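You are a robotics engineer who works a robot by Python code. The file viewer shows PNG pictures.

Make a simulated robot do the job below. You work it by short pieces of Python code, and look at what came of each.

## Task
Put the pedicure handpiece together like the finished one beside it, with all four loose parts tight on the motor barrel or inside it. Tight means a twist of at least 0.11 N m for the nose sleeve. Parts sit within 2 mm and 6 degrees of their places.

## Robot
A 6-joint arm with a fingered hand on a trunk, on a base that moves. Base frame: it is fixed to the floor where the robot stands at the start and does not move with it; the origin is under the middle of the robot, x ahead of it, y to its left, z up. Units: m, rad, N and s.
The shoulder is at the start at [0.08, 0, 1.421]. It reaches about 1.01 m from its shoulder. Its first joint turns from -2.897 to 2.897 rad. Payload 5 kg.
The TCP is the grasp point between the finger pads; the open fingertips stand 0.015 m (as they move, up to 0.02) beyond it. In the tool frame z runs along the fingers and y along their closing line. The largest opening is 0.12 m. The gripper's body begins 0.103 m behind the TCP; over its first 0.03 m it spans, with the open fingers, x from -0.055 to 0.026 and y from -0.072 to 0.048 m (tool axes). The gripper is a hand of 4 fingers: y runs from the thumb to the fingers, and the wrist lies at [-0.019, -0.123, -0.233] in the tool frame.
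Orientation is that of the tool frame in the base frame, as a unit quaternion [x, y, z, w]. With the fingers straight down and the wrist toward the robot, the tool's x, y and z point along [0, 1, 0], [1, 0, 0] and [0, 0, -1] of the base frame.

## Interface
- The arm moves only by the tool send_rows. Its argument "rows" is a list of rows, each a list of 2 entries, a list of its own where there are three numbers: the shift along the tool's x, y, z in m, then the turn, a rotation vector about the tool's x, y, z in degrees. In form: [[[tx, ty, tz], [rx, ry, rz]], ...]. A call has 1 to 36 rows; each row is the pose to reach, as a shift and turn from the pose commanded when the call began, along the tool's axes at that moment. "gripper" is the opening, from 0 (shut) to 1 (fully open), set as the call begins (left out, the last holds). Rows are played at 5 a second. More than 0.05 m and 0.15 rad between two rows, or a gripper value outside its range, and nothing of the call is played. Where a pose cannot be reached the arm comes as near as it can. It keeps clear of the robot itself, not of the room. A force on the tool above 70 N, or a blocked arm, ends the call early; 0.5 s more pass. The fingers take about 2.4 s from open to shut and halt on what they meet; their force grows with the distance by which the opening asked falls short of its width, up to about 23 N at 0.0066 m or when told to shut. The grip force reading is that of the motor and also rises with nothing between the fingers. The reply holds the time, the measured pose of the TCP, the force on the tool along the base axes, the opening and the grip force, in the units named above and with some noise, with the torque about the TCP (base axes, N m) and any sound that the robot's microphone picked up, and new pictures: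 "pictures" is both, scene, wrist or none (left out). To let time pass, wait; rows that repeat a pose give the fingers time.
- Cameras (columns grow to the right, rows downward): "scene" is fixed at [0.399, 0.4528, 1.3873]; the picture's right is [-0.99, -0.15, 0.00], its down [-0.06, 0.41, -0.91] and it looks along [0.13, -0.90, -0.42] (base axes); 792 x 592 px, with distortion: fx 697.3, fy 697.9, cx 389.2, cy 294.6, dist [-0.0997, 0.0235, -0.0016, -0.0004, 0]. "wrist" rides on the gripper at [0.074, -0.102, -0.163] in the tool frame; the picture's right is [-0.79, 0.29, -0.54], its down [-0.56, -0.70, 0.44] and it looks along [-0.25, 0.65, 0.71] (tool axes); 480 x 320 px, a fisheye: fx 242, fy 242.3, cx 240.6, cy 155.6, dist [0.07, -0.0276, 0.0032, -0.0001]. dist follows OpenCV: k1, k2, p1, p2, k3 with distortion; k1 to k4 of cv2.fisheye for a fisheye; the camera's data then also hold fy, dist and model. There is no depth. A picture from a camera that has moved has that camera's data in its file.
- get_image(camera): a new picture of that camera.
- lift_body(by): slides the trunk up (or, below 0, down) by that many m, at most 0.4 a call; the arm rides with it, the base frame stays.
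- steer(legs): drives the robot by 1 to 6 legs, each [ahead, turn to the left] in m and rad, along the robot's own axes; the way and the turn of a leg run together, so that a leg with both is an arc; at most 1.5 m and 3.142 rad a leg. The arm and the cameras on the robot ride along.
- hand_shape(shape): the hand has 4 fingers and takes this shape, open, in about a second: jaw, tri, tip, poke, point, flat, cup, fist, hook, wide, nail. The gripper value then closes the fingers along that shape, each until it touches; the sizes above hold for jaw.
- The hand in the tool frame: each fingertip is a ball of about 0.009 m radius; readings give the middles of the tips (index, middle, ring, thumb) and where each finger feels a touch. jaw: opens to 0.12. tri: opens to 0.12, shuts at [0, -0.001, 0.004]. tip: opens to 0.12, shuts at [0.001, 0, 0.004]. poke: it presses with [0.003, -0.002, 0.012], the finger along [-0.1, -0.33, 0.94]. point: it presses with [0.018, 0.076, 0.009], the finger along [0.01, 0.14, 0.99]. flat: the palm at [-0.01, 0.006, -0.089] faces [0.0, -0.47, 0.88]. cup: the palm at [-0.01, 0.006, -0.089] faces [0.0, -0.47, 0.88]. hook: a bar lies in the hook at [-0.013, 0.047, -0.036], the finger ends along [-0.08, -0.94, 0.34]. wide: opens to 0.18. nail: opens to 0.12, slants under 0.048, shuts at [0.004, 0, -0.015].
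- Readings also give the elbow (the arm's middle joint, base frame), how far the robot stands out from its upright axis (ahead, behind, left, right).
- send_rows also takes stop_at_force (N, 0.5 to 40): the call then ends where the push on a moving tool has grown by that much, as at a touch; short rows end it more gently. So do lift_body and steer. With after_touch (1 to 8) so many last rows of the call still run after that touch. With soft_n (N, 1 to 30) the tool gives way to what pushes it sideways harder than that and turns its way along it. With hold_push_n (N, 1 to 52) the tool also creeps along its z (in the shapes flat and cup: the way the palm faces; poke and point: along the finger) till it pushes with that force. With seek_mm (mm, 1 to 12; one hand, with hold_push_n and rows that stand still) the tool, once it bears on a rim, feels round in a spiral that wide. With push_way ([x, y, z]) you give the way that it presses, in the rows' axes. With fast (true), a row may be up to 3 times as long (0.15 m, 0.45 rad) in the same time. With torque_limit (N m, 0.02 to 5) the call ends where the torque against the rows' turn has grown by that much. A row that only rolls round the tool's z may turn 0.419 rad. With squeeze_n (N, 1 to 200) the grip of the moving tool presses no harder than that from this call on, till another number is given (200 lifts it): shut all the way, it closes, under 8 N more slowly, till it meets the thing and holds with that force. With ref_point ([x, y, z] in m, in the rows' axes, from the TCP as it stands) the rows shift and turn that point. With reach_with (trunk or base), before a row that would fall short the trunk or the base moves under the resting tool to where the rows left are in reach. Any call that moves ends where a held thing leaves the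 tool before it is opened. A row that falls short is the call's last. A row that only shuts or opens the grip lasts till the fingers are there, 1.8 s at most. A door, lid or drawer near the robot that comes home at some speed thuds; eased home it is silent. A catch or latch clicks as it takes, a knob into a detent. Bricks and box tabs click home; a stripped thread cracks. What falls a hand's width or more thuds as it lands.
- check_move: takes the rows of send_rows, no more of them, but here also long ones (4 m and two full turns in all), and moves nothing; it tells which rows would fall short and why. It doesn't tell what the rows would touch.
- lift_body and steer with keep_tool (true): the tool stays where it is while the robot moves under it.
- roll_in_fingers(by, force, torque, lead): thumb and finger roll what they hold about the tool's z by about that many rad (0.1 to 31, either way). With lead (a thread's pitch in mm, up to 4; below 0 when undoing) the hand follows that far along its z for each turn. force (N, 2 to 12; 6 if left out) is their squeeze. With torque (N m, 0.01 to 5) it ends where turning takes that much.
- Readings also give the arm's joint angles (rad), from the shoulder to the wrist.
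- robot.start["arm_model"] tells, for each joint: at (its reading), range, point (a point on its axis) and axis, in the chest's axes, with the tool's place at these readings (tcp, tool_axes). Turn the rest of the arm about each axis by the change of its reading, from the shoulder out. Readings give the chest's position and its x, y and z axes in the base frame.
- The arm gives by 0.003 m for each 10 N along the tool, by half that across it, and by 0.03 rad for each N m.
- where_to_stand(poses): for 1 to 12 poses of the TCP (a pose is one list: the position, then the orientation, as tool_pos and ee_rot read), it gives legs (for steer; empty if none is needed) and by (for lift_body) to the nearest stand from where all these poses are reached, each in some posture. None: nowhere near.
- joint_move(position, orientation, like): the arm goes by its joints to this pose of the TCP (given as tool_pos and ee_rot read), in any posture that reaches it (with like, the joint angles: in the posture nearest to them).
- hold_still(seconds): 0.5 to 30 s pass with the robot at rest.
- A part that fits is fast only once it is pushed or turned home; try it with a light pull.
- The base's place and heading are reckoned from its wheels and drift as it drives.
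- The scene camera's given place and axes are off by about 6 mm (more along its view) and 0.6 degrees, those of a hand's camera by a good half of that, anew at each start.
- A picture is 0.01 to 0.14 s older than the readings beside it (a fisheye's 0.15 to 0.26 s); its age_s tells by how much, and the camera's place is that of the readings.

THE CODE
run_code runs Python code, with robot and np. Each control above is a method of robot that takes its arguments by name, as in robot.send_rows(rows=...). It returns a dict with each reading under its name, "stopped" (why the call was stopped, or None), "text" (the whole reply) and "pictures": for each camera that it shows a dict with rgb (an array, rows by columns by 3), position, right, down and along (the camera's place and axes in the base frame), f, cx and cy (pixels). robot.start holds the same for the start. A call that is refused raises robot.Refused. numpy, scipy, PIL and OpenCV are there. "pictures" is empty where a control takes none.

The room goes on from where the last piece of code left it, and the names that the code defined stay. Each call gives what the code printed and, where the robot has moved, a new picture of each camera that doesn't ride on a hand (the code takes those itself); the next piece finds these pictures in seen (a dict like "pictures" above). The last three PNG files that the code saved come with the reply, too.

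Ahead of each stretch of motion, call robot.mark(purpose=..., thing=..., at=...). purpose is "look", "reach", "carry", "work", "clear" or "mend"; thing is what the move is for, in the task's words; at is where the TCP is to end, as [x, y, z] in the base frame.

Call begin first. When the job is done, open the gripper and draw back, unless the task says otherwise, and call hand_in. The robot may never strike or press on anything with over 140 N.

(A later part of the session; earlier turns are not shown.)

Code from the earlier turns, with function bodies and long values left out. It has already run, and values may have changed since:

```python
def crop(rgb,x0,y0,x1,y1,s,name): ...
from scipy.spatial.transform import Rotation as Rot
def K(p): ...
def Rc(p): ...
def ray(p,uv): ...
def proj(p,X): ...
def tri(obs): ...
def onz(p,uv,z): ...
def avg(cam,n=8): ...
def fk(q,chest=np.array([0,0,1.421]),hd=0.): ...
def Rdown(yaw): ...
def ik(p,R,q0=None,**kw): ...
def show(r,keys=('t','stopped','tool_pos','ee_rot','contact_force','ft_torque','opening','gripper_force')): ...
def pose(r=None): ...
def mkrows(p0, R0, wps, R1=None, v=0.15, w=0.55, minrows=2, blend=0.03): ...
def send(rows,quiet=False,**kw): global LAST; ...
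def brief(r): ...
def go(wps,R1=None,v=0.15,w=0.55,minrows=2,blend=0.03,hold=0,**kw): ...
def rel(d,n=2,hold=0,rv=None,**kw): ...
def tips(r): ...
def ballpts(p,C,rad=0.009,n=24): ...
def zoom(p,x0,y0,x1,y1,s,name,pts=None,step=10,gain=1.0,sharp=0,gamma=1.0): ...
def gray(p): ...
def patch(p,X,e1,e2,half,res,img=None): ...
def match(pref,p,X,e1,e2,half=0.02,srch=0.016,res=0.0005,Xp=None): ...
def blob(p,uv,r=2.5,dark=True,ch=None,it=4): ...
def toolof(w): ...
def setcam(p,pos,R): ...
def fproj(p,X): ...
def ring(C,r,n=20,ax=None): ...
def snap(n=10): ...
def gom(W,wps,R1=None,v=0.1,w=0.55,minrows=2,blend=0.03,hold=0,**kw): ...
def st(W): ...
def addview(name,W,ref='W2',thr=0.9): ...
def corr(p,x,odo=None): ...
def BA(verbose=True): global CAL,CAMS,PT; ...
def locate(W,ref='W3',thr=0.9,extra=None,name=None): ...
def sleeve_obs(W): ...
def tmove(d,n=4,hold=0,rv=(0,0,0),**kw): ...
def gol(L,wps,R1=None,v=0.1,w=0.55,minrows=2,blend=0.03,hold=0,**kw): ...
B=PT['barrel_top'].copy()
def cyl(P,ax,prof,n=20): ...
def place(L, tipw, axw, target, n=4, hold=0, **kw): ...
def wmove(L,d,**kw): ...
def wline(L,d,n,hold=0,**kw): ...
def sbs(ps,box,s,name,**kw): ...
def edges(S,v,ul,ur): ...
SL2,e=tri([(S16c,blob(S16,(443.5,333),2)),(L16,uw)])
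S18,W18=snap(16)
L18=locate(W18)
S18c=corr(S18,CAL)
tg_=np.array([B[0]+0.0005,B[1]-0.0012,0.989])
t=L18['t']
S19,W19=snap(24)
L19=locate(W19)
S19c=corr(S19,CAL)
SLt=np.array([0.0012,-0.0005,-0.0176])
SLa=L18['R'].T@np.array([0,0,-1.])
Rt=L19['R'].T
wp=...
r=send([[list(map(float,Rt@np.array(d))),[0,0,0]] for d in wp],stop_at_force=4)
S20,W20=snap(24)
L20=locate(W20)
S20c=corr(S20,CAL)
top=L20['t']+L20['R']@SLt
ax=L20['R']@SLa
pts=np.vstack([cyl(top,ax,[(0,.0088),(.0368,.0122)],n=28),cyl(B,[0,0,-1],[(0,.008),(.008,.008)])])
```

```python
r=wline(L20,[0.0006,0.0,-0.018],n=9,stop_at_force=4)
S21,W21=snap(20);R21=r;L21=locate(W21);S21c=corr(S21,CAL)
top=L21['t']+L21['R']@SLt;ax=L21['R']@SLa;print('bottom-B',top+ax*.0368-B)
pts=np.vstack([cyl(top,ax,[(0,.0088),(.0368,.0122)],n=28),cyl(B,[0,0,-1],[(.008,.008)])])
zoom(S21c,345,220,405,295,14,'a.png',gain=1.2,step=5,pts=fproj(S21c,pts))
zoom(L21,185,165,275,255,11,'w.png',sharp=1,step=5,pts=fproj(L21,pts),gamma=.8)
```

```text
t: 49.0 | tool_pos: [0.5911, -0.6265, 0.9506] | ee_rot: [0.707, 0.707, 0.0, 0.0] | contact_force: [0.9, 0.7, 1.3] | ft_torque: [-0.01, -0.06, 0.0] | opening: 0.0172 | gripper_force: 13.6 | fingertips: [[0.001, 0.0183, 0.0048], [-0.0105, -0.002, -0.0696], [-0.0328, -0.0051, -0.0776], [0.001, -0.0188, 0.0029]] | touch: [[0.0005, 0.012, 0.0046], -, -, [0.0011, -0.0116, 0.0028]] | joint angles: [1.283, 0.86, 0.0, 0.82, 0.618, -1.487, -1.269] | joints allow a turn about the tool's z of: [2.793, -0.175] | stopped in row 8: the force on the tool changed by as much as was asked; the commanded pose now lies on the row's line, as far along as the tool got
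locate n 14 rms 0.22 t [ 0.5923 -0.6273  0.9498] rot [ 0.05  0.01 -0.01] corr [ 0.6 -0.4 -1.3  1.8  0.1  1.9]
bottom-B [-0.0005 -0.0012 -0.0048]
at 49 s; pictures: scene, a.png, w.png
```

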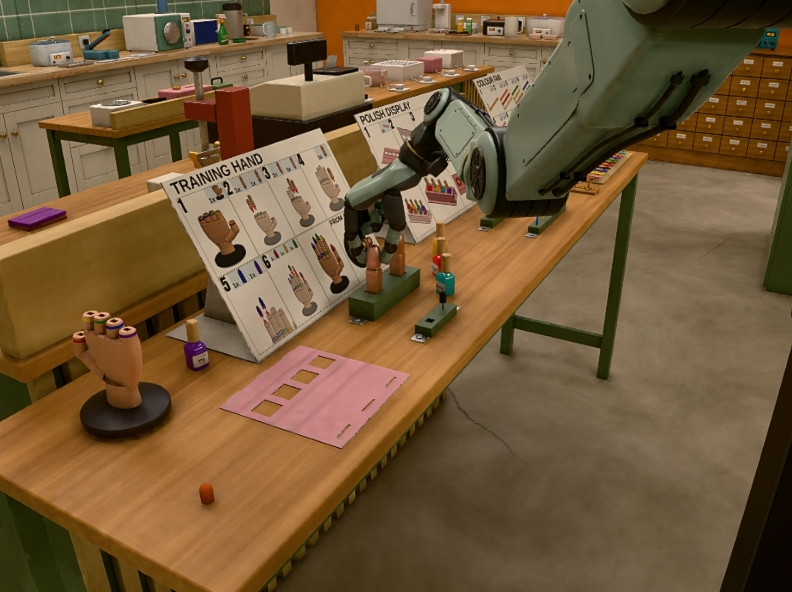

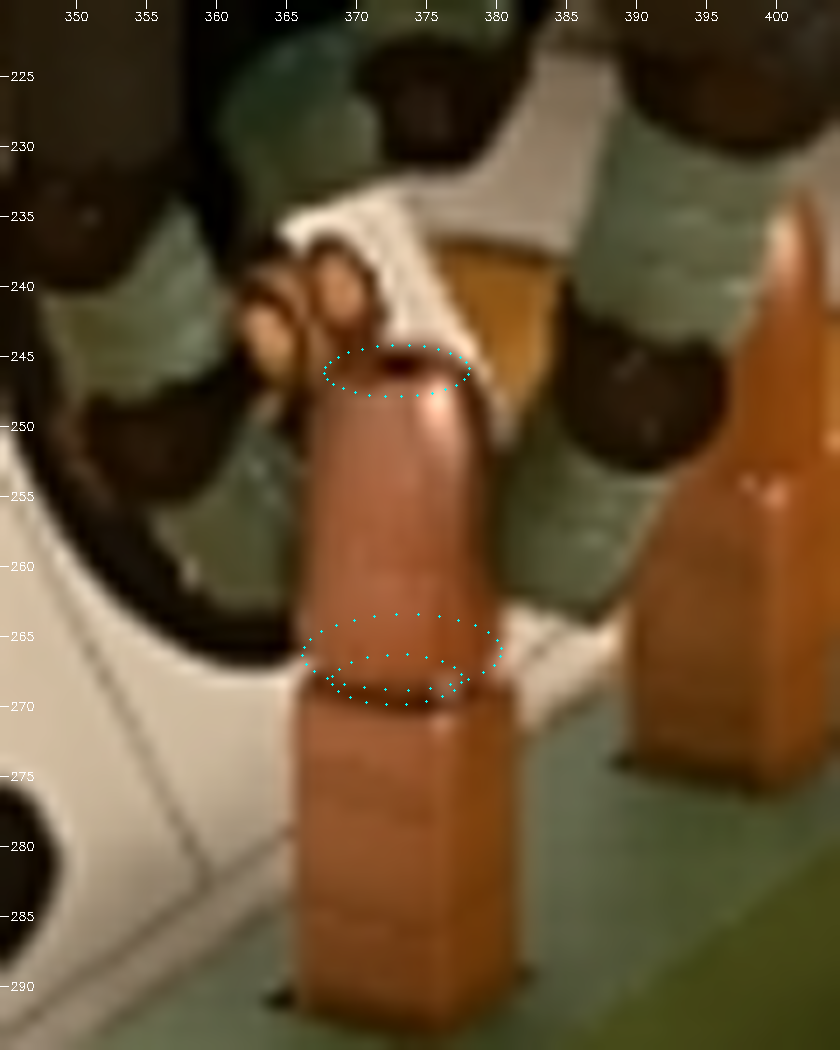

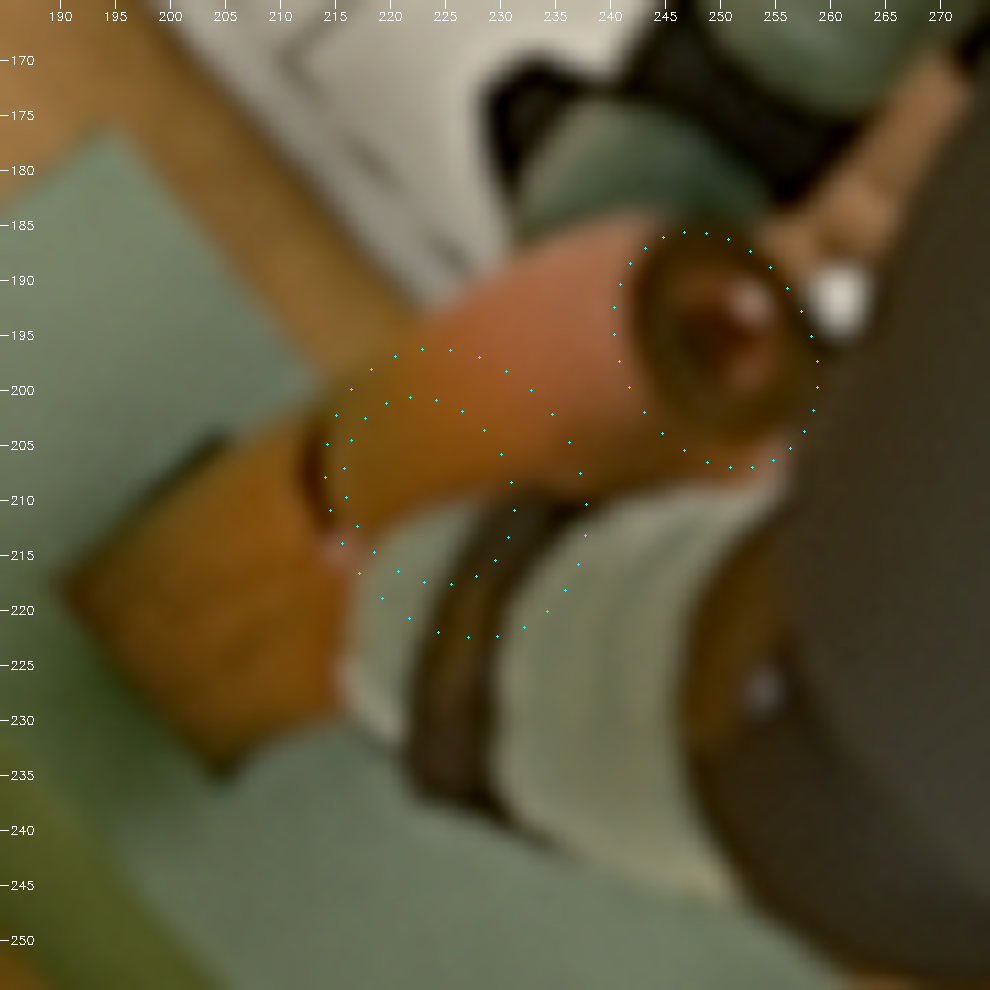

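```python
robot.mark(purpose='work',thing='nose sleeve: screw onto the motor barrel',at=[0.5923,-0.627,0.947])
r=robot.roll_in_fingers(by=6.3,force=8,torque=0.06,lead=1.0);LAST=r;brief(r)
S22,W22=snap(20);R22=r;L22=locate(W22);S22c=corr(S22,CAL)
sbs([S21,S22],(350,228,400,295),15,'a.png',gain=1.3,step=5)
zoom(L22,185,165,275,255,11,'w.png',sharp=1,step=5,gamma=.8)
```

```text
t: 67.6 | tool_pos: [0.59, -0.6271, 0.9487] | ee_rot: [0.707, 0.707, 0.0, -0.001] | contact_force: [0.4, -0.1, -0.9] | ft_torque: [0.01, -0.03, -0.03] | opening: 0.022 | gripper_force: 0.1 | fingertips: [[0.0066, 0.0209, 0.0047], [-0.0105, -0.0027, -0.0617], [-0.0334, -0.0065, -0.0696], [-0.0044, -0.0217, 0.0044]] | joint angles: [1.285, 0.859, 0.0, 0.819, 0.616, -1.485, -1.271] | fingers rolled: 6.301 | strokes: 9
locate n 13 rms 0.19 t [ 0.5915 -0.6278  0.9479] rot [ 0.03 -0.09  0.06] corr [ 0.1 -0.2  0.1 -0.2 -4.5  1.9]
at 68 s; pictures: scene, a.png, w.png
```

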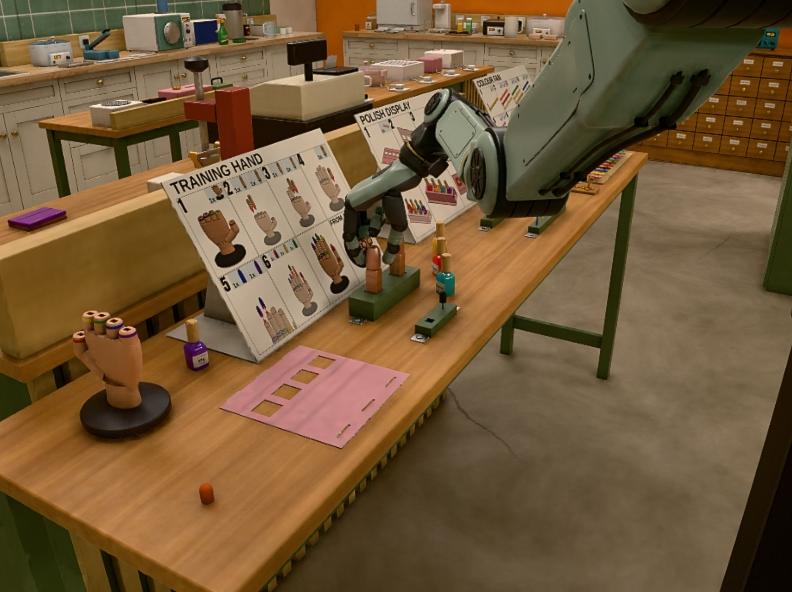

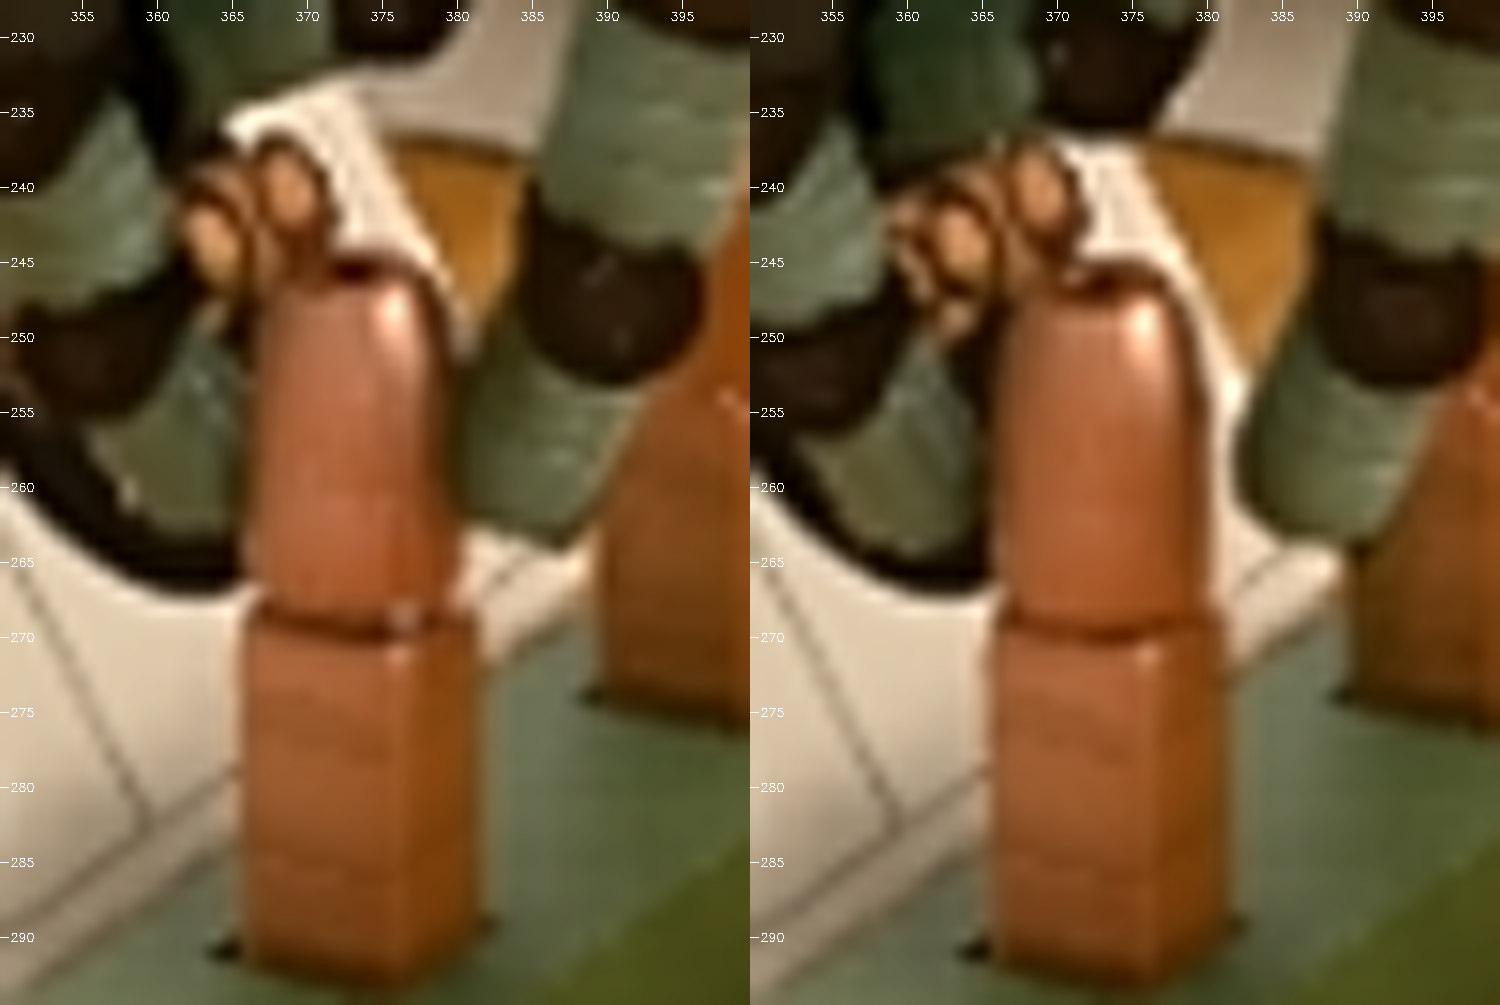

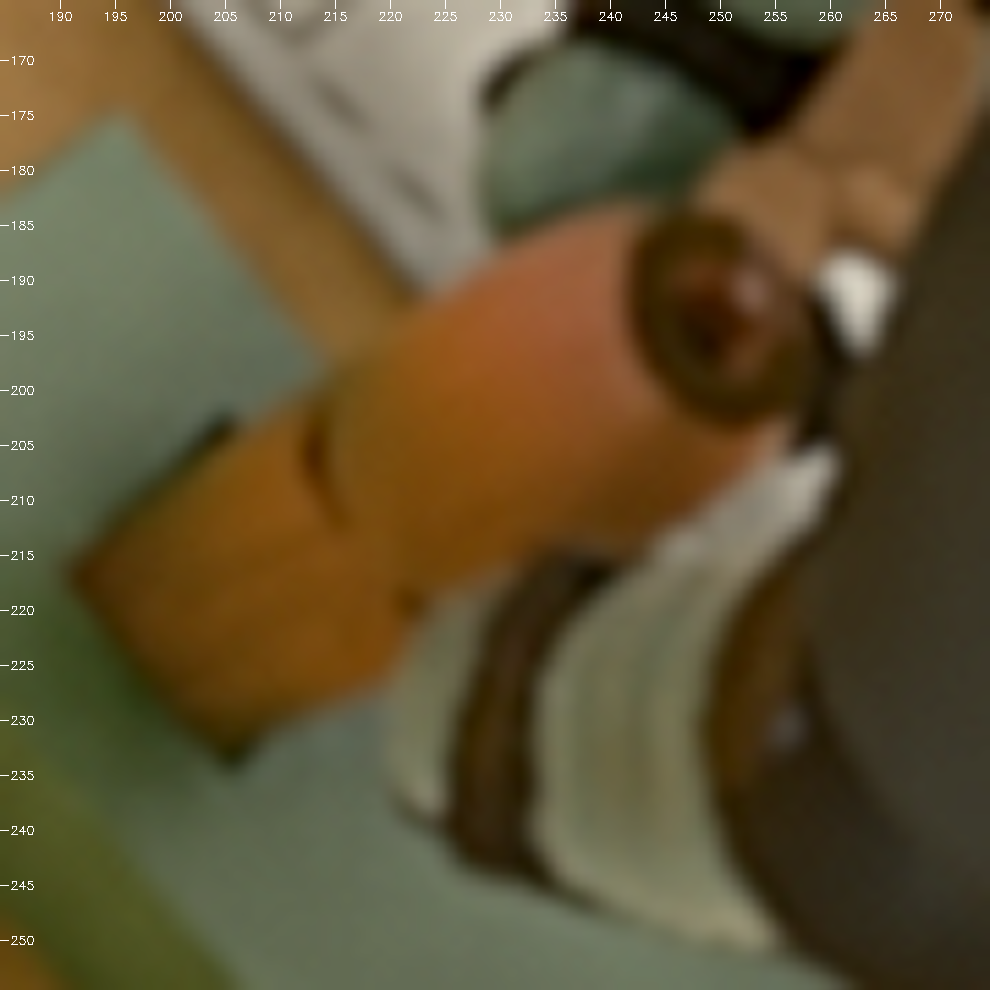

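```python
r=robot.roll_in_fingers(by=19,force=10,torque=0.15,lead=1.0);LAST=r;brief(r)
S23,W23=snap(20);R23=r;L23=locate(W23);S23c=corr(S23,CAL)
sbs([S22,S23],(350,228,410,295),13,'a.png',gain=1.3,step=5)
zoom(L23,185,165,275,255,11,'w.png',sharp=1,step=5,gamma=.8)
```

```text
t: 147.5 | tool_pos: [0.587, -0.6142, 0.9495] | ee_rot: [0.989, 0.146, 0.009, -0.001] | contact_force: [0.6, 0.8, -0.2] | mean force: [0.41, -0.02, 0.14] | ft_torque: [-0.01, -0.01, -0.03] | opening: 0.0487 | gripper_force: 0.0 | fingertips: [[-0.0003, 0.0329, 0.0048], [-0.0126, -0.0031, -0.0563], [-0.0336, -0.0083, -0.0664], [0.0002, -0.0324, 0.0024]] | joint angles: [1.107, 0.522, 0.0, 1.442, -0.094, -1.323, 0.176] | fingers rolled: 11.851 | strokes: 17 | stopped: the twist at the wrist rose to the torque asked for
locate n 9 rms 0.31 t [ 0.5869 -0.614   0.9479] rot [  0.77  -1.02 -73.82] corr [ 0.2 -0.6 -1.2 -4.  -3.  -7.5]
at 148 s; pictures: scene, a.png, w.png
```

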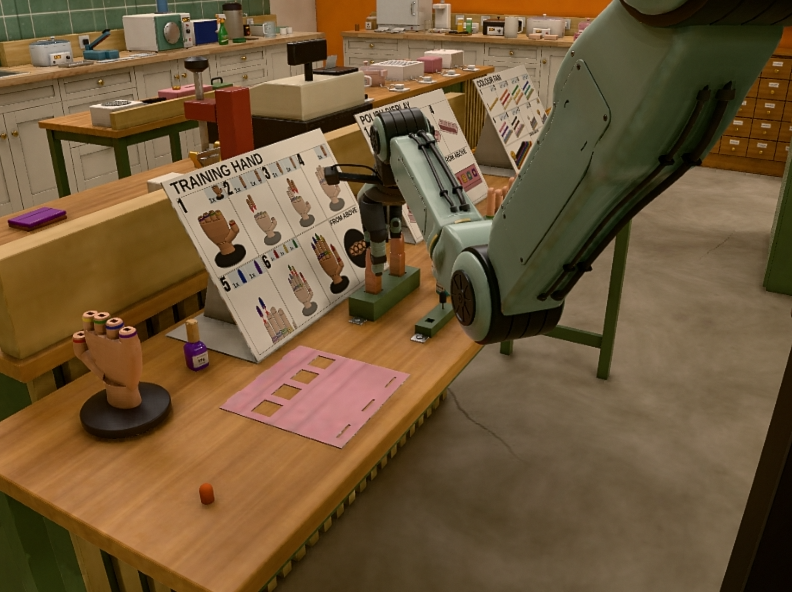

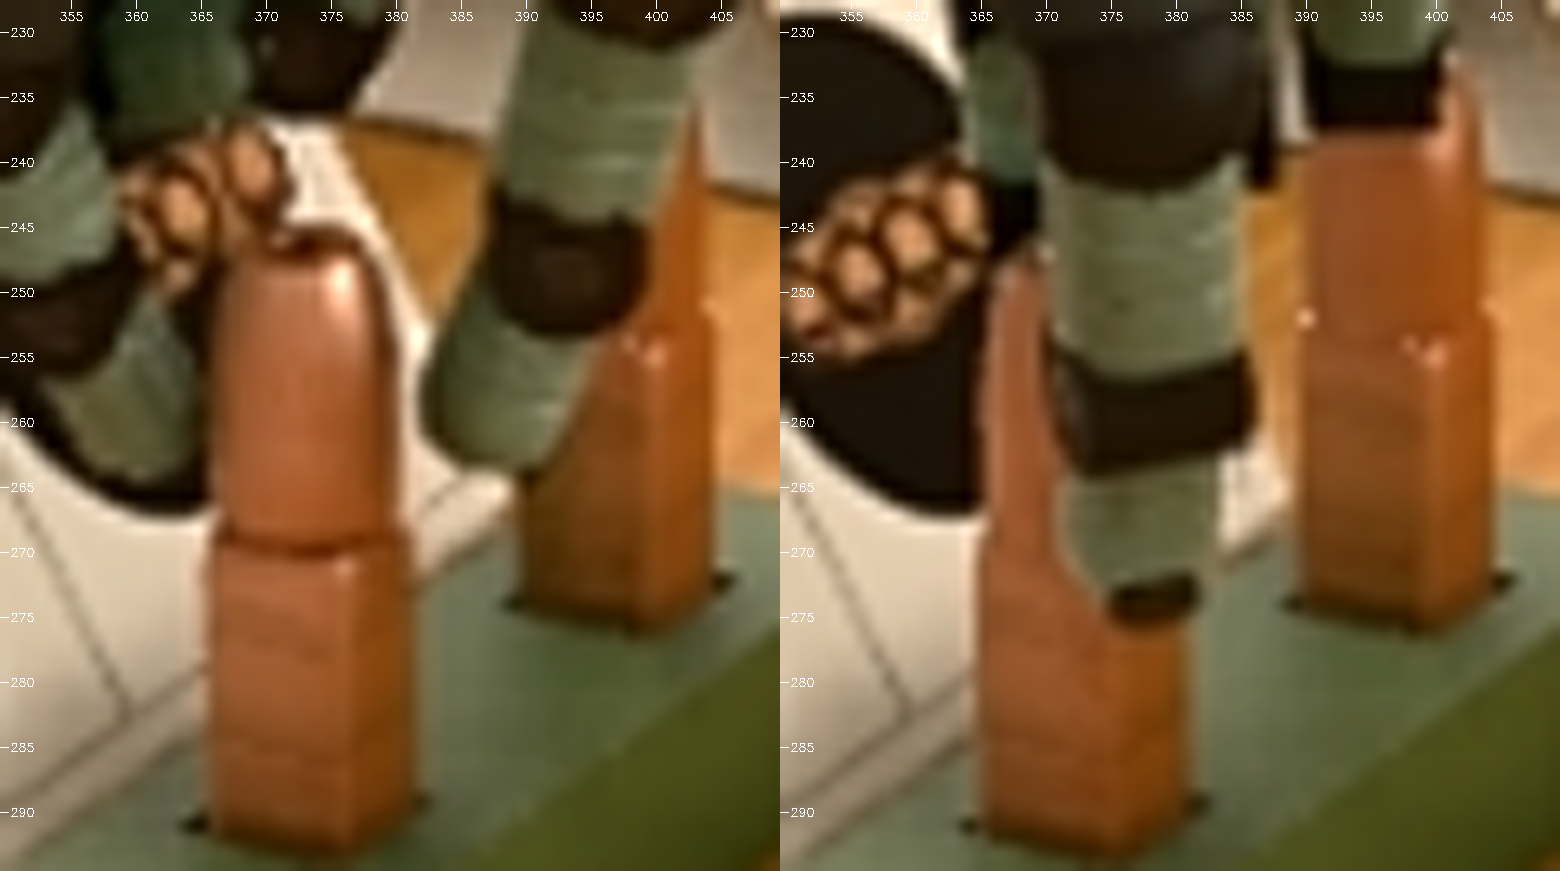

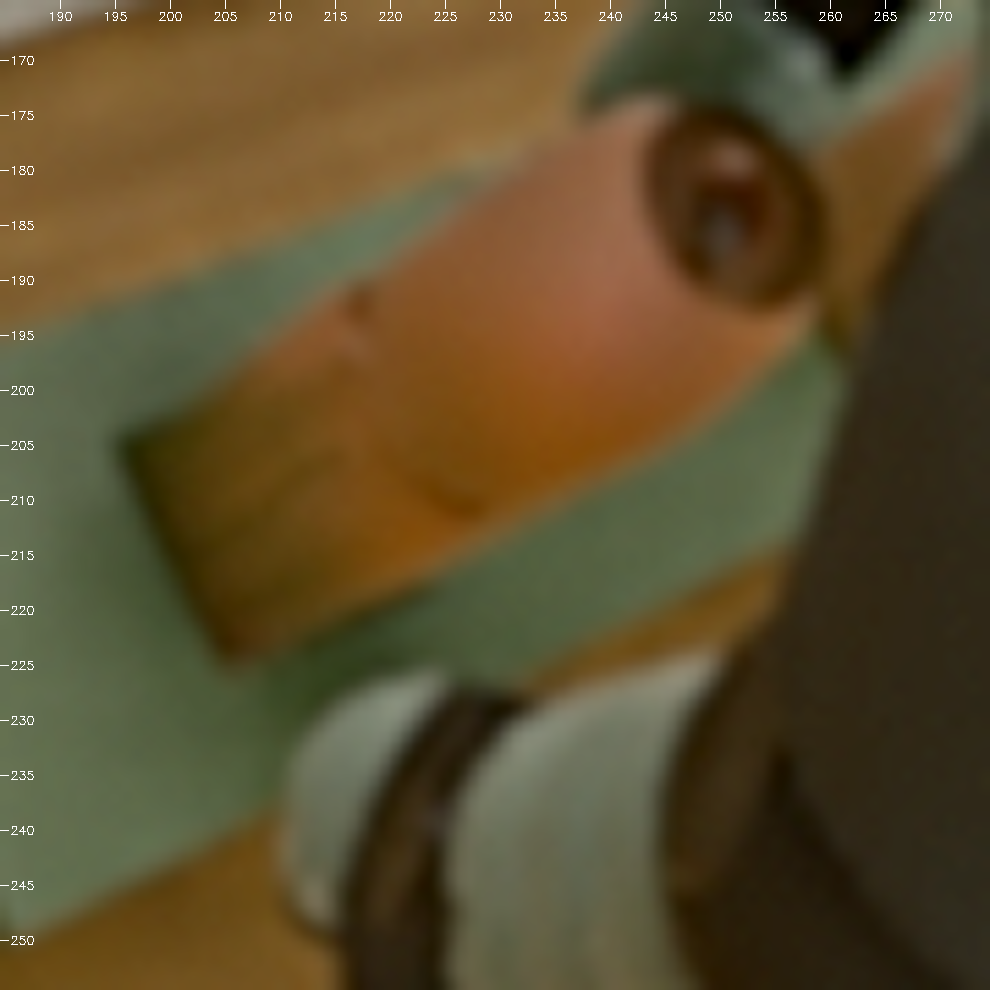

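```python
print(r['text'])
ZS=0.9643
X=onz(L23,(251.3,183.3),ZS);print(X,L23['R'].T@(X-L23['t']))
pts=cyl(X,[0,0,-1],[(0,.008),(.0368,.0122)],n=28)
zoom(S23c,350,228,410,295,13,'a.png',gain=1.3,step=5,pts=fproj(S23c,pts))
zoom(L23,0,0,480,320,3,'w.png',step=20,sharp=1,pts=fproj(L23,pts),gamma=.8)
```

```text
t: 147.5
tool_pos: [0.587, -0.6142, 0.9495]
ee_rot: [0.989, 0.146, 0.009, -0.001]
contact_force: [0.6, 0.8, -0.2]
mean force: [0.41, -0.02, 0.14]
ft_torque: [-0.01, -0.01, -0.03]
opening: 0.0487
gripper_force: 0.0
shape: tip
fingertips: [[-0.0003, 0.0329, 0.0048], [-0.0126, -0.0031, -0.0563], [-0.0336, -0.0083, -0.0664], [0.0002, -0.0324, 0.0024]]
joint angles: [1.107, 0.522, 0.0, 1.442, -0.094, -1.323, 0.176]
elbow: [0.3835, -0.2102, 1.089]
trunk travel left (down, up): [-0.7, 0.14]
robot x, y, heading: [0.1914, -0.0027, 0.003]
stands out: [0.442, 0.296, 0.338, 0.677]
chest position: [0.1941, -0.0, 1.4213]
chest axes: [[1.0, 0.006, 0.0], [-0.006, 1.0, 0.0002], [0.0, -0.0002, 1.0]]
fingers rolled: 11.851
strokes: 17
stopped: the twist at the wrist rose to the torque asked for
[ 0.5927 -0.6247  0.9643] [ 0.0029  0.0119 -0.0163]
at 148 s; pictures: a.png, w.png
```

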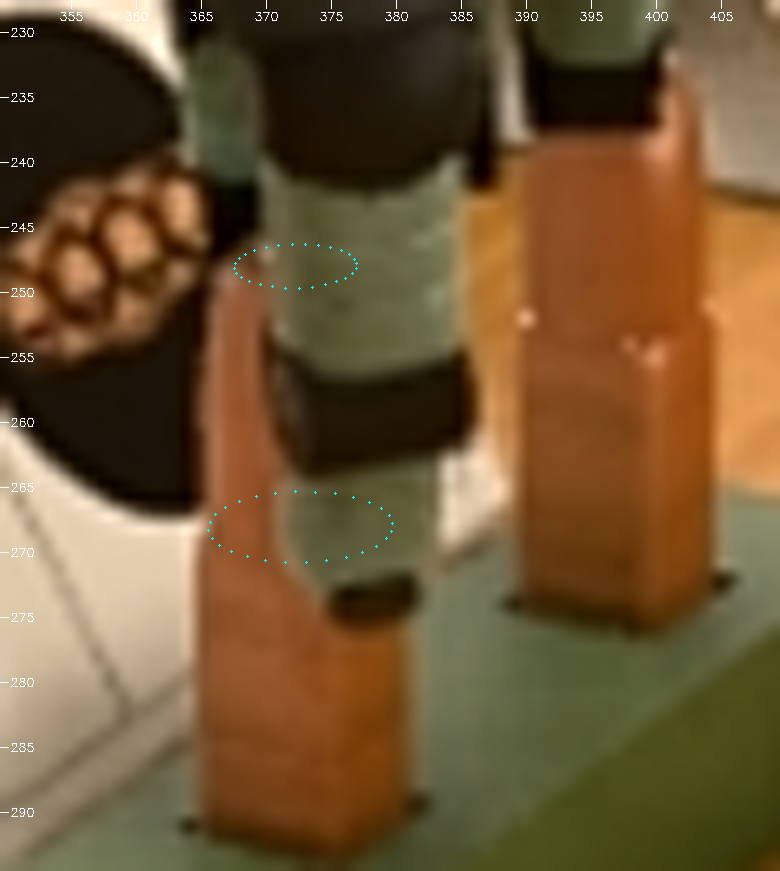

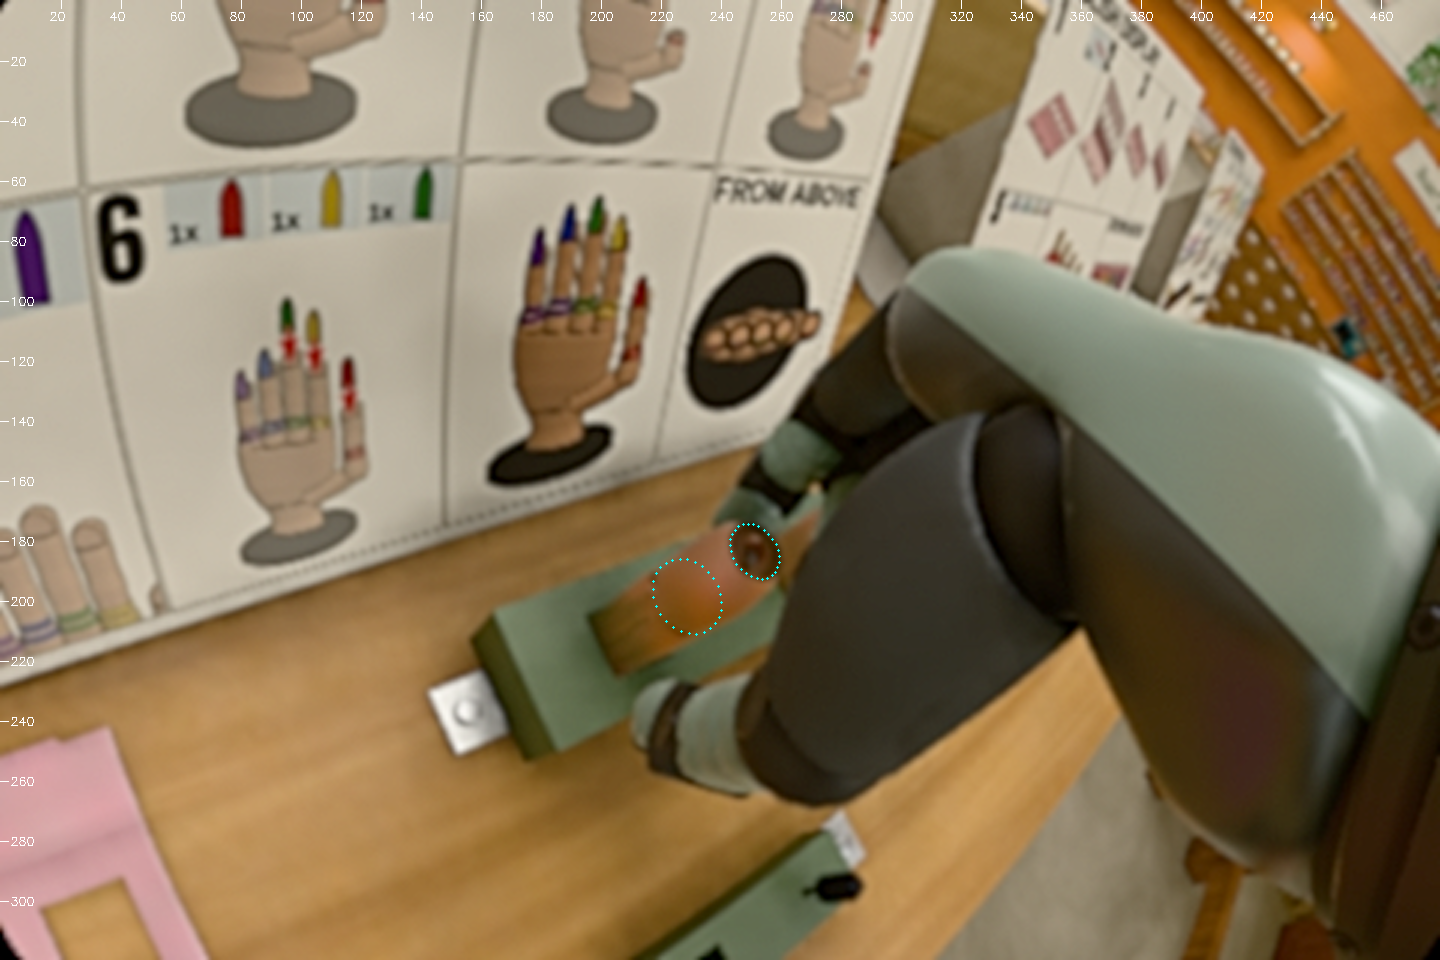

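```python
robot.mark(purpose='work',thing='nose sleeve: final measured twist',at=[0.593,-0.626,0.947])
p0,R0=L23['t'],L23['R'];tg_=np.array([0.5931,-0.6258,0.9470])
rv=Rot.from_matrix(R0.T@Rdown(-3)).as_rotvec();n=14;rows=[]
sm=lambda t:(lambda u:3*u*u-2*u**3)(min(1,max(0,t)))
for i in range(1,n+1):
    rows.append([list(map(float,R0.T@(tg_-p0)*sm(i/5))),list(map(float,np.degrees(rv*sm(i/n))))])
r=send(rows,stop_at_force=6) if False else send(rows)
S24,W24=snap(20);R24=r;L24=locate(W24);S24c=corr(S24,CAL)
print(L24['R'].T@(X-L24['t']))
zoom(S24c,345,220,410,295,13,'a.png',gain=1.3,step=5,pts=fproj(S24c,pts))
zoom(L24,185,165,275,255,11,'w.png',sharp=1,step=5,gamma=.8,pts=fproj(L24,pts))
```

```text
t: 150.7 | tool_pos: [0.5938, -0.6255, 0.9468] | ee_rot: [0.722, 0.692, 0.001, 0.0] | contact_force: [-0.9, -0.3, -0.2] | ft_torque: [-0.04, 0.0, 0.03] | opening: 0.0487 | gripper_force: 0.0 | fingertips: [[-0.0003, 0.0329, 0.0048], [-0.0126, -0.0031, -0.0563], [-0.0336, -0.0083, -0.0664], [0.0002, -0.0324, 0.0024]] | joint angles: [1.278, 0.84, 0.0, 0.855, 0.607, -1.471, -1.222] | joints allow a turn about the tool's z of: [2.618, -0.175]
locate n 12 rms 0.17 t [ 0.5945 -0.6271  0.9473] rot [-0.02 -0.04 -2.63] corr [ 1.3 -1.4 -1.  -2.4 -0.5 -2.4]
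[ 0.0023 -0.0018 -0.017 ]
at 151 s; pictures: scene, a.png, w.png
```

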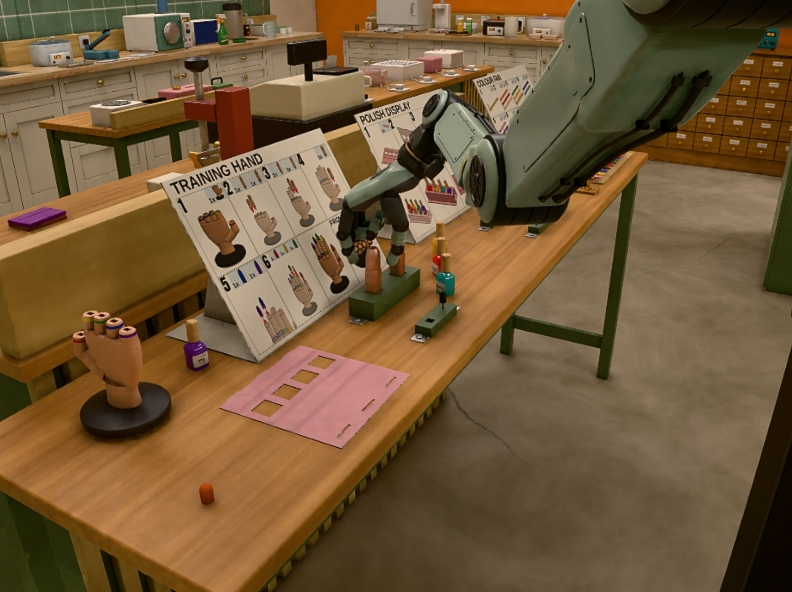

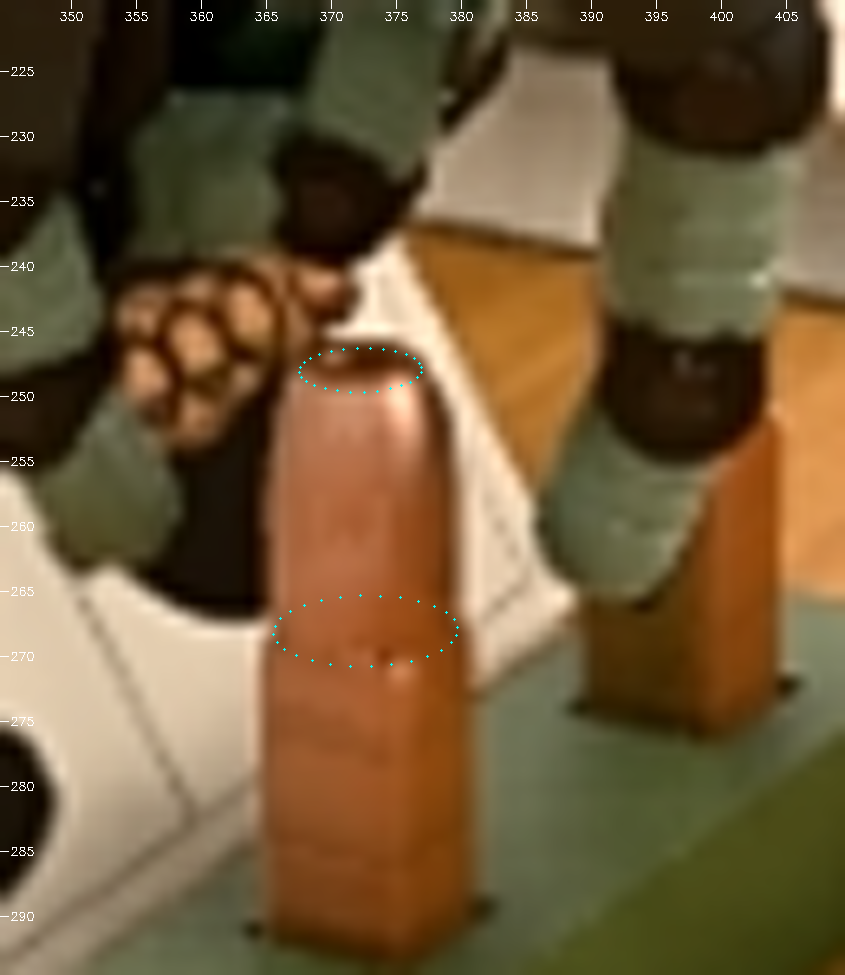

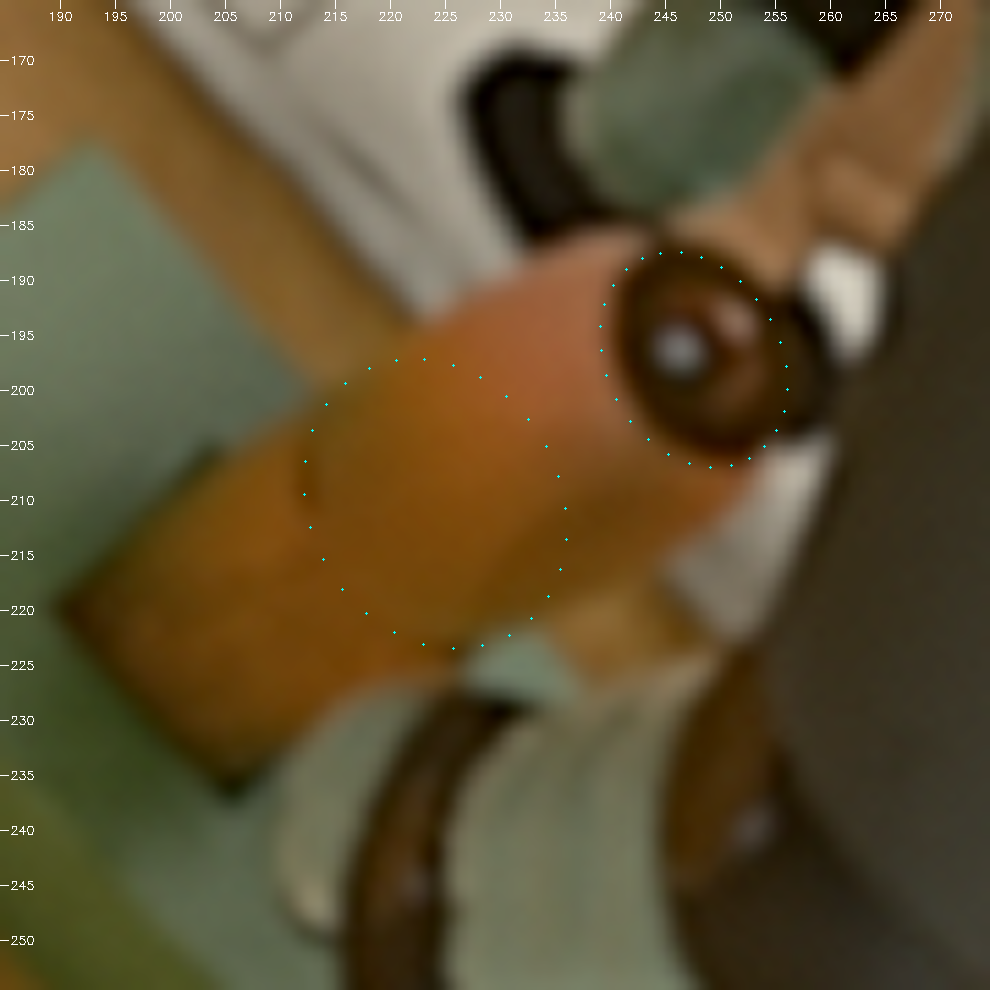

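```python
r=tmove([0.0012,-0.0006,0.0],n=1,hold=3,gripper=0.0,squeeze_n=22)
rows=[[[0,0,0],[0,0,1.5*i]] for i in range(1,21)]
r=send(rows,torque_limit=0.16,ref_point=[0.001,0,0.004])
S25,W25=snap(16);R25=r;L25=locate(W25)
sbs([S24,S25],(350,228,410,295),13,'a.png',gain=1.3,step=5)
```

```text
t: 152.0 | tool_pos: [0.5939, -0.6252, 0.9482] | ee_rot: [0.722, 0.692, 0.001, 0.0] | contact_force: [0.7, 0.3, -0.8] | mean force: [-0.03, -0.09, 0.04] | ft_torque: [0.02, 0.0, -0.01] | opening: 0.0245 | gripper_force: 0.1 | fingertips: [[0.0009, 0.0199, 0.0052], [-0.0126, -0.0031, -0.0563], [-0.0336, -0.0083, -0.0664], [0.0004, -0.0228, 0.0023]] | joint angles: [1.279, 0.834, 0.0, 0.866, 0.607, -1.475, -1.218] | joints allow a turn about the tool's z of: [2.618, -0.349]
t: 157.4 | tool_pos: [0.5975, -0.6231, 0.9471] | ee_rot: [0.876, 0.482, 0.001, -0.004] | contact_force: [7.3, 3.6, 1.5] | ft_torque: [0.05, -0.06, 0.01] | opening: 0.0049 | gripper_force: 21.9 | fingertips: [[0.0051, 0.009, 0.0036], [-0.0104, -0.0031, -0.0688], [-0.0339, -0.0071, -0.0775], [0.0104, 0.0011, 0.0001]] | joint angles: [1.23, 0.646, 0.0, 1.222, 0.387, -1.358, -0.641] | joints allow a turn about the tool's z of: [2.094, -0.698]
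locate n 10 rms 0.33 t [ 0.5954 -0.6222  0.9476] rot [  0.37   0.22 -32.75] corr [ 0.8 -0.2 -0.7 -0.6 -3.  -4.9]
at 157 s; pictures: scene, a.png
```

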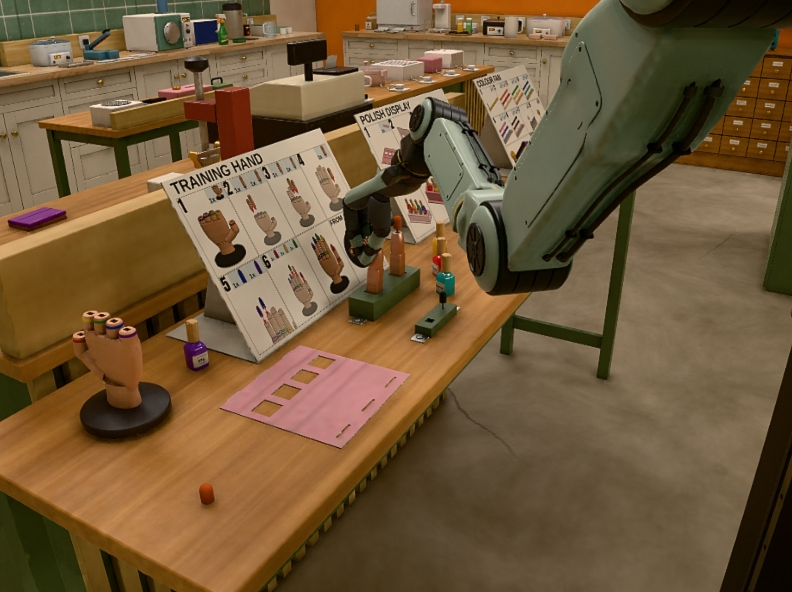

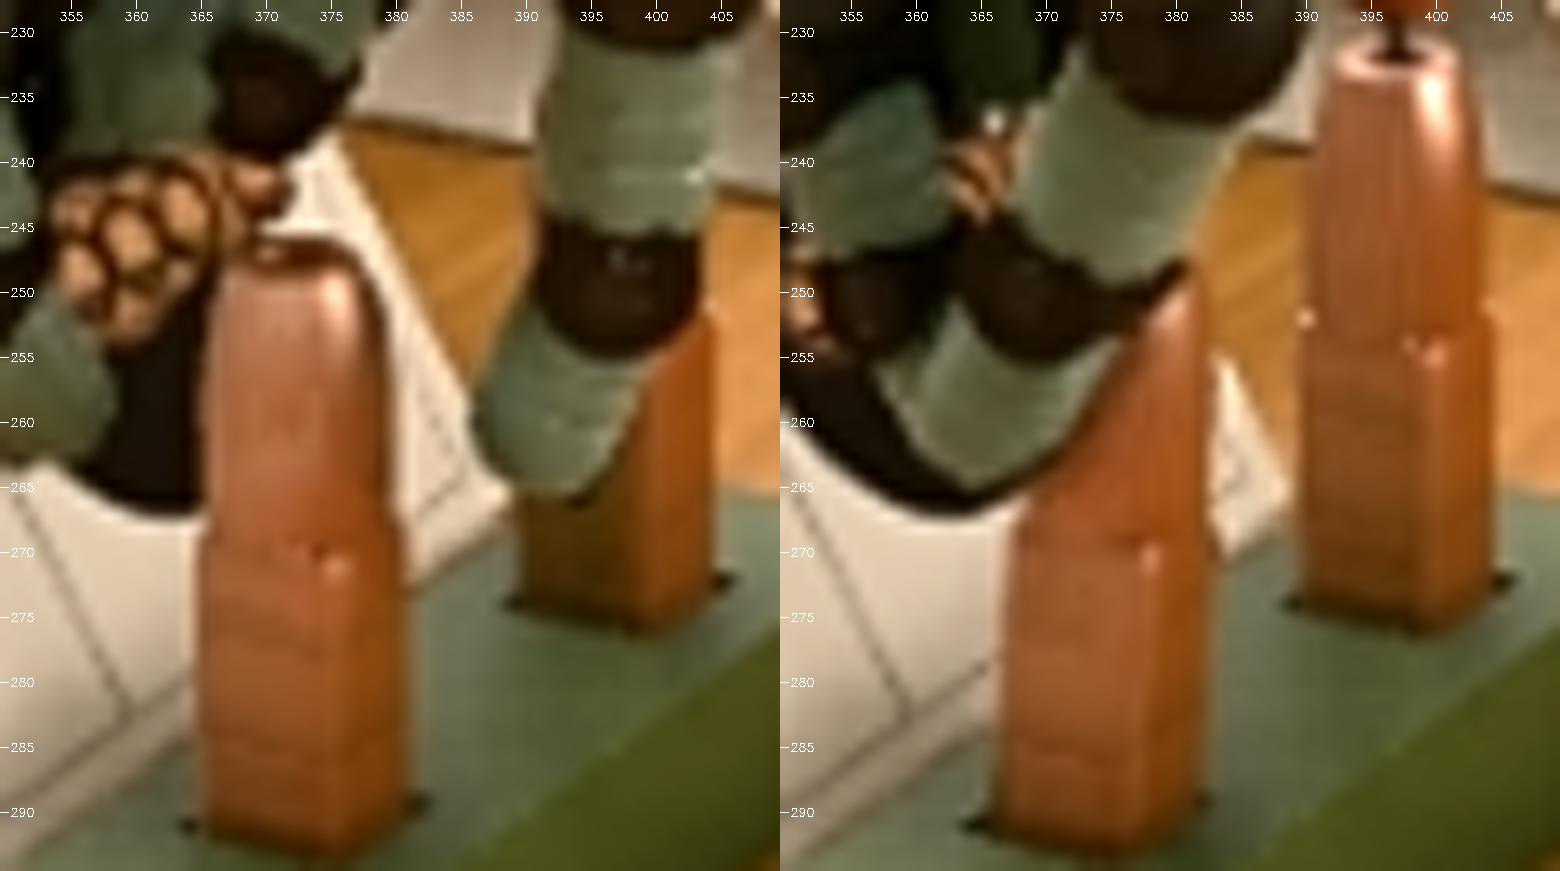

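```python
robot.mark(purpose='mend',thing='nose sleeve: the pinch slipped off, let go',at=[0.595,-0.624,0.948])
r=send([[[0.002,0,0],[0,0,0]]]*2+[[[0.001,0,0],[0,0,0]],[[0,0,0],[0,0,0]]],gripper=0.38)
S26,W26=snap(16);R26=r;L26=locate(W26);S26c=corr(S26,CAL)
C=np.array([PT[k] for k in PT if k[0]=='c' and k[1].isdigit()]);c0=C.mean(0);nC=np.linalg.svd(C-c0)[2][2];nC*=np.sign(nC[2])
print('card normal',nC,'dist of axis at z .935',(np.array([.5928,-.625,.935])-c0)@nC)
zoom(S26c,345,220,410,295,13,'a.png',gain=1.3,step=5,pts=fproj(S26c,pts))
zoom(L26,185,165,275,255,11,'w.png',sharp=1,step=5,gamma=.8,pts=fproj(L26,pts))
```

```text
t: 158.7 | tool_pos: [0.5929, -0.6239, 0.9467] | ee_rot: [0.877, 0.481, -0.001, -0.005] | contact_force: [0.0, 0.0, -0.5] | ft_torque: [-0.05, 0.05, -0.01] | opening: 0.0443 | gripper_force: 0.1 | fingertips: [[0.0, 0.0318, 0.0049], [-0.0111, -0.0045, -0.0562], [-0.0327, -0.0081, -0.0653], [-0.0002, -0.0332, 0.0043]] | joint angles: [1.232, 0.646, 0.0, 1.222, 0.384, -1.356, -0.642] | joints allow a turn about the tool's z of: [2.094, -0.873]
locate n 11 rms 0.43 t [ 0.5923 -0.6241  0.947 ] rot [  0.2    0.46 -32.93] corr [ 0.6 -0.1 -1.1 -0.9 -0.2 -4.4]
card normal [-0.8158  0.2985  0.4954] dist of axis at z .935 0.0939784016179617
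at 159 s; pictures: scene, a.png, w.png
```

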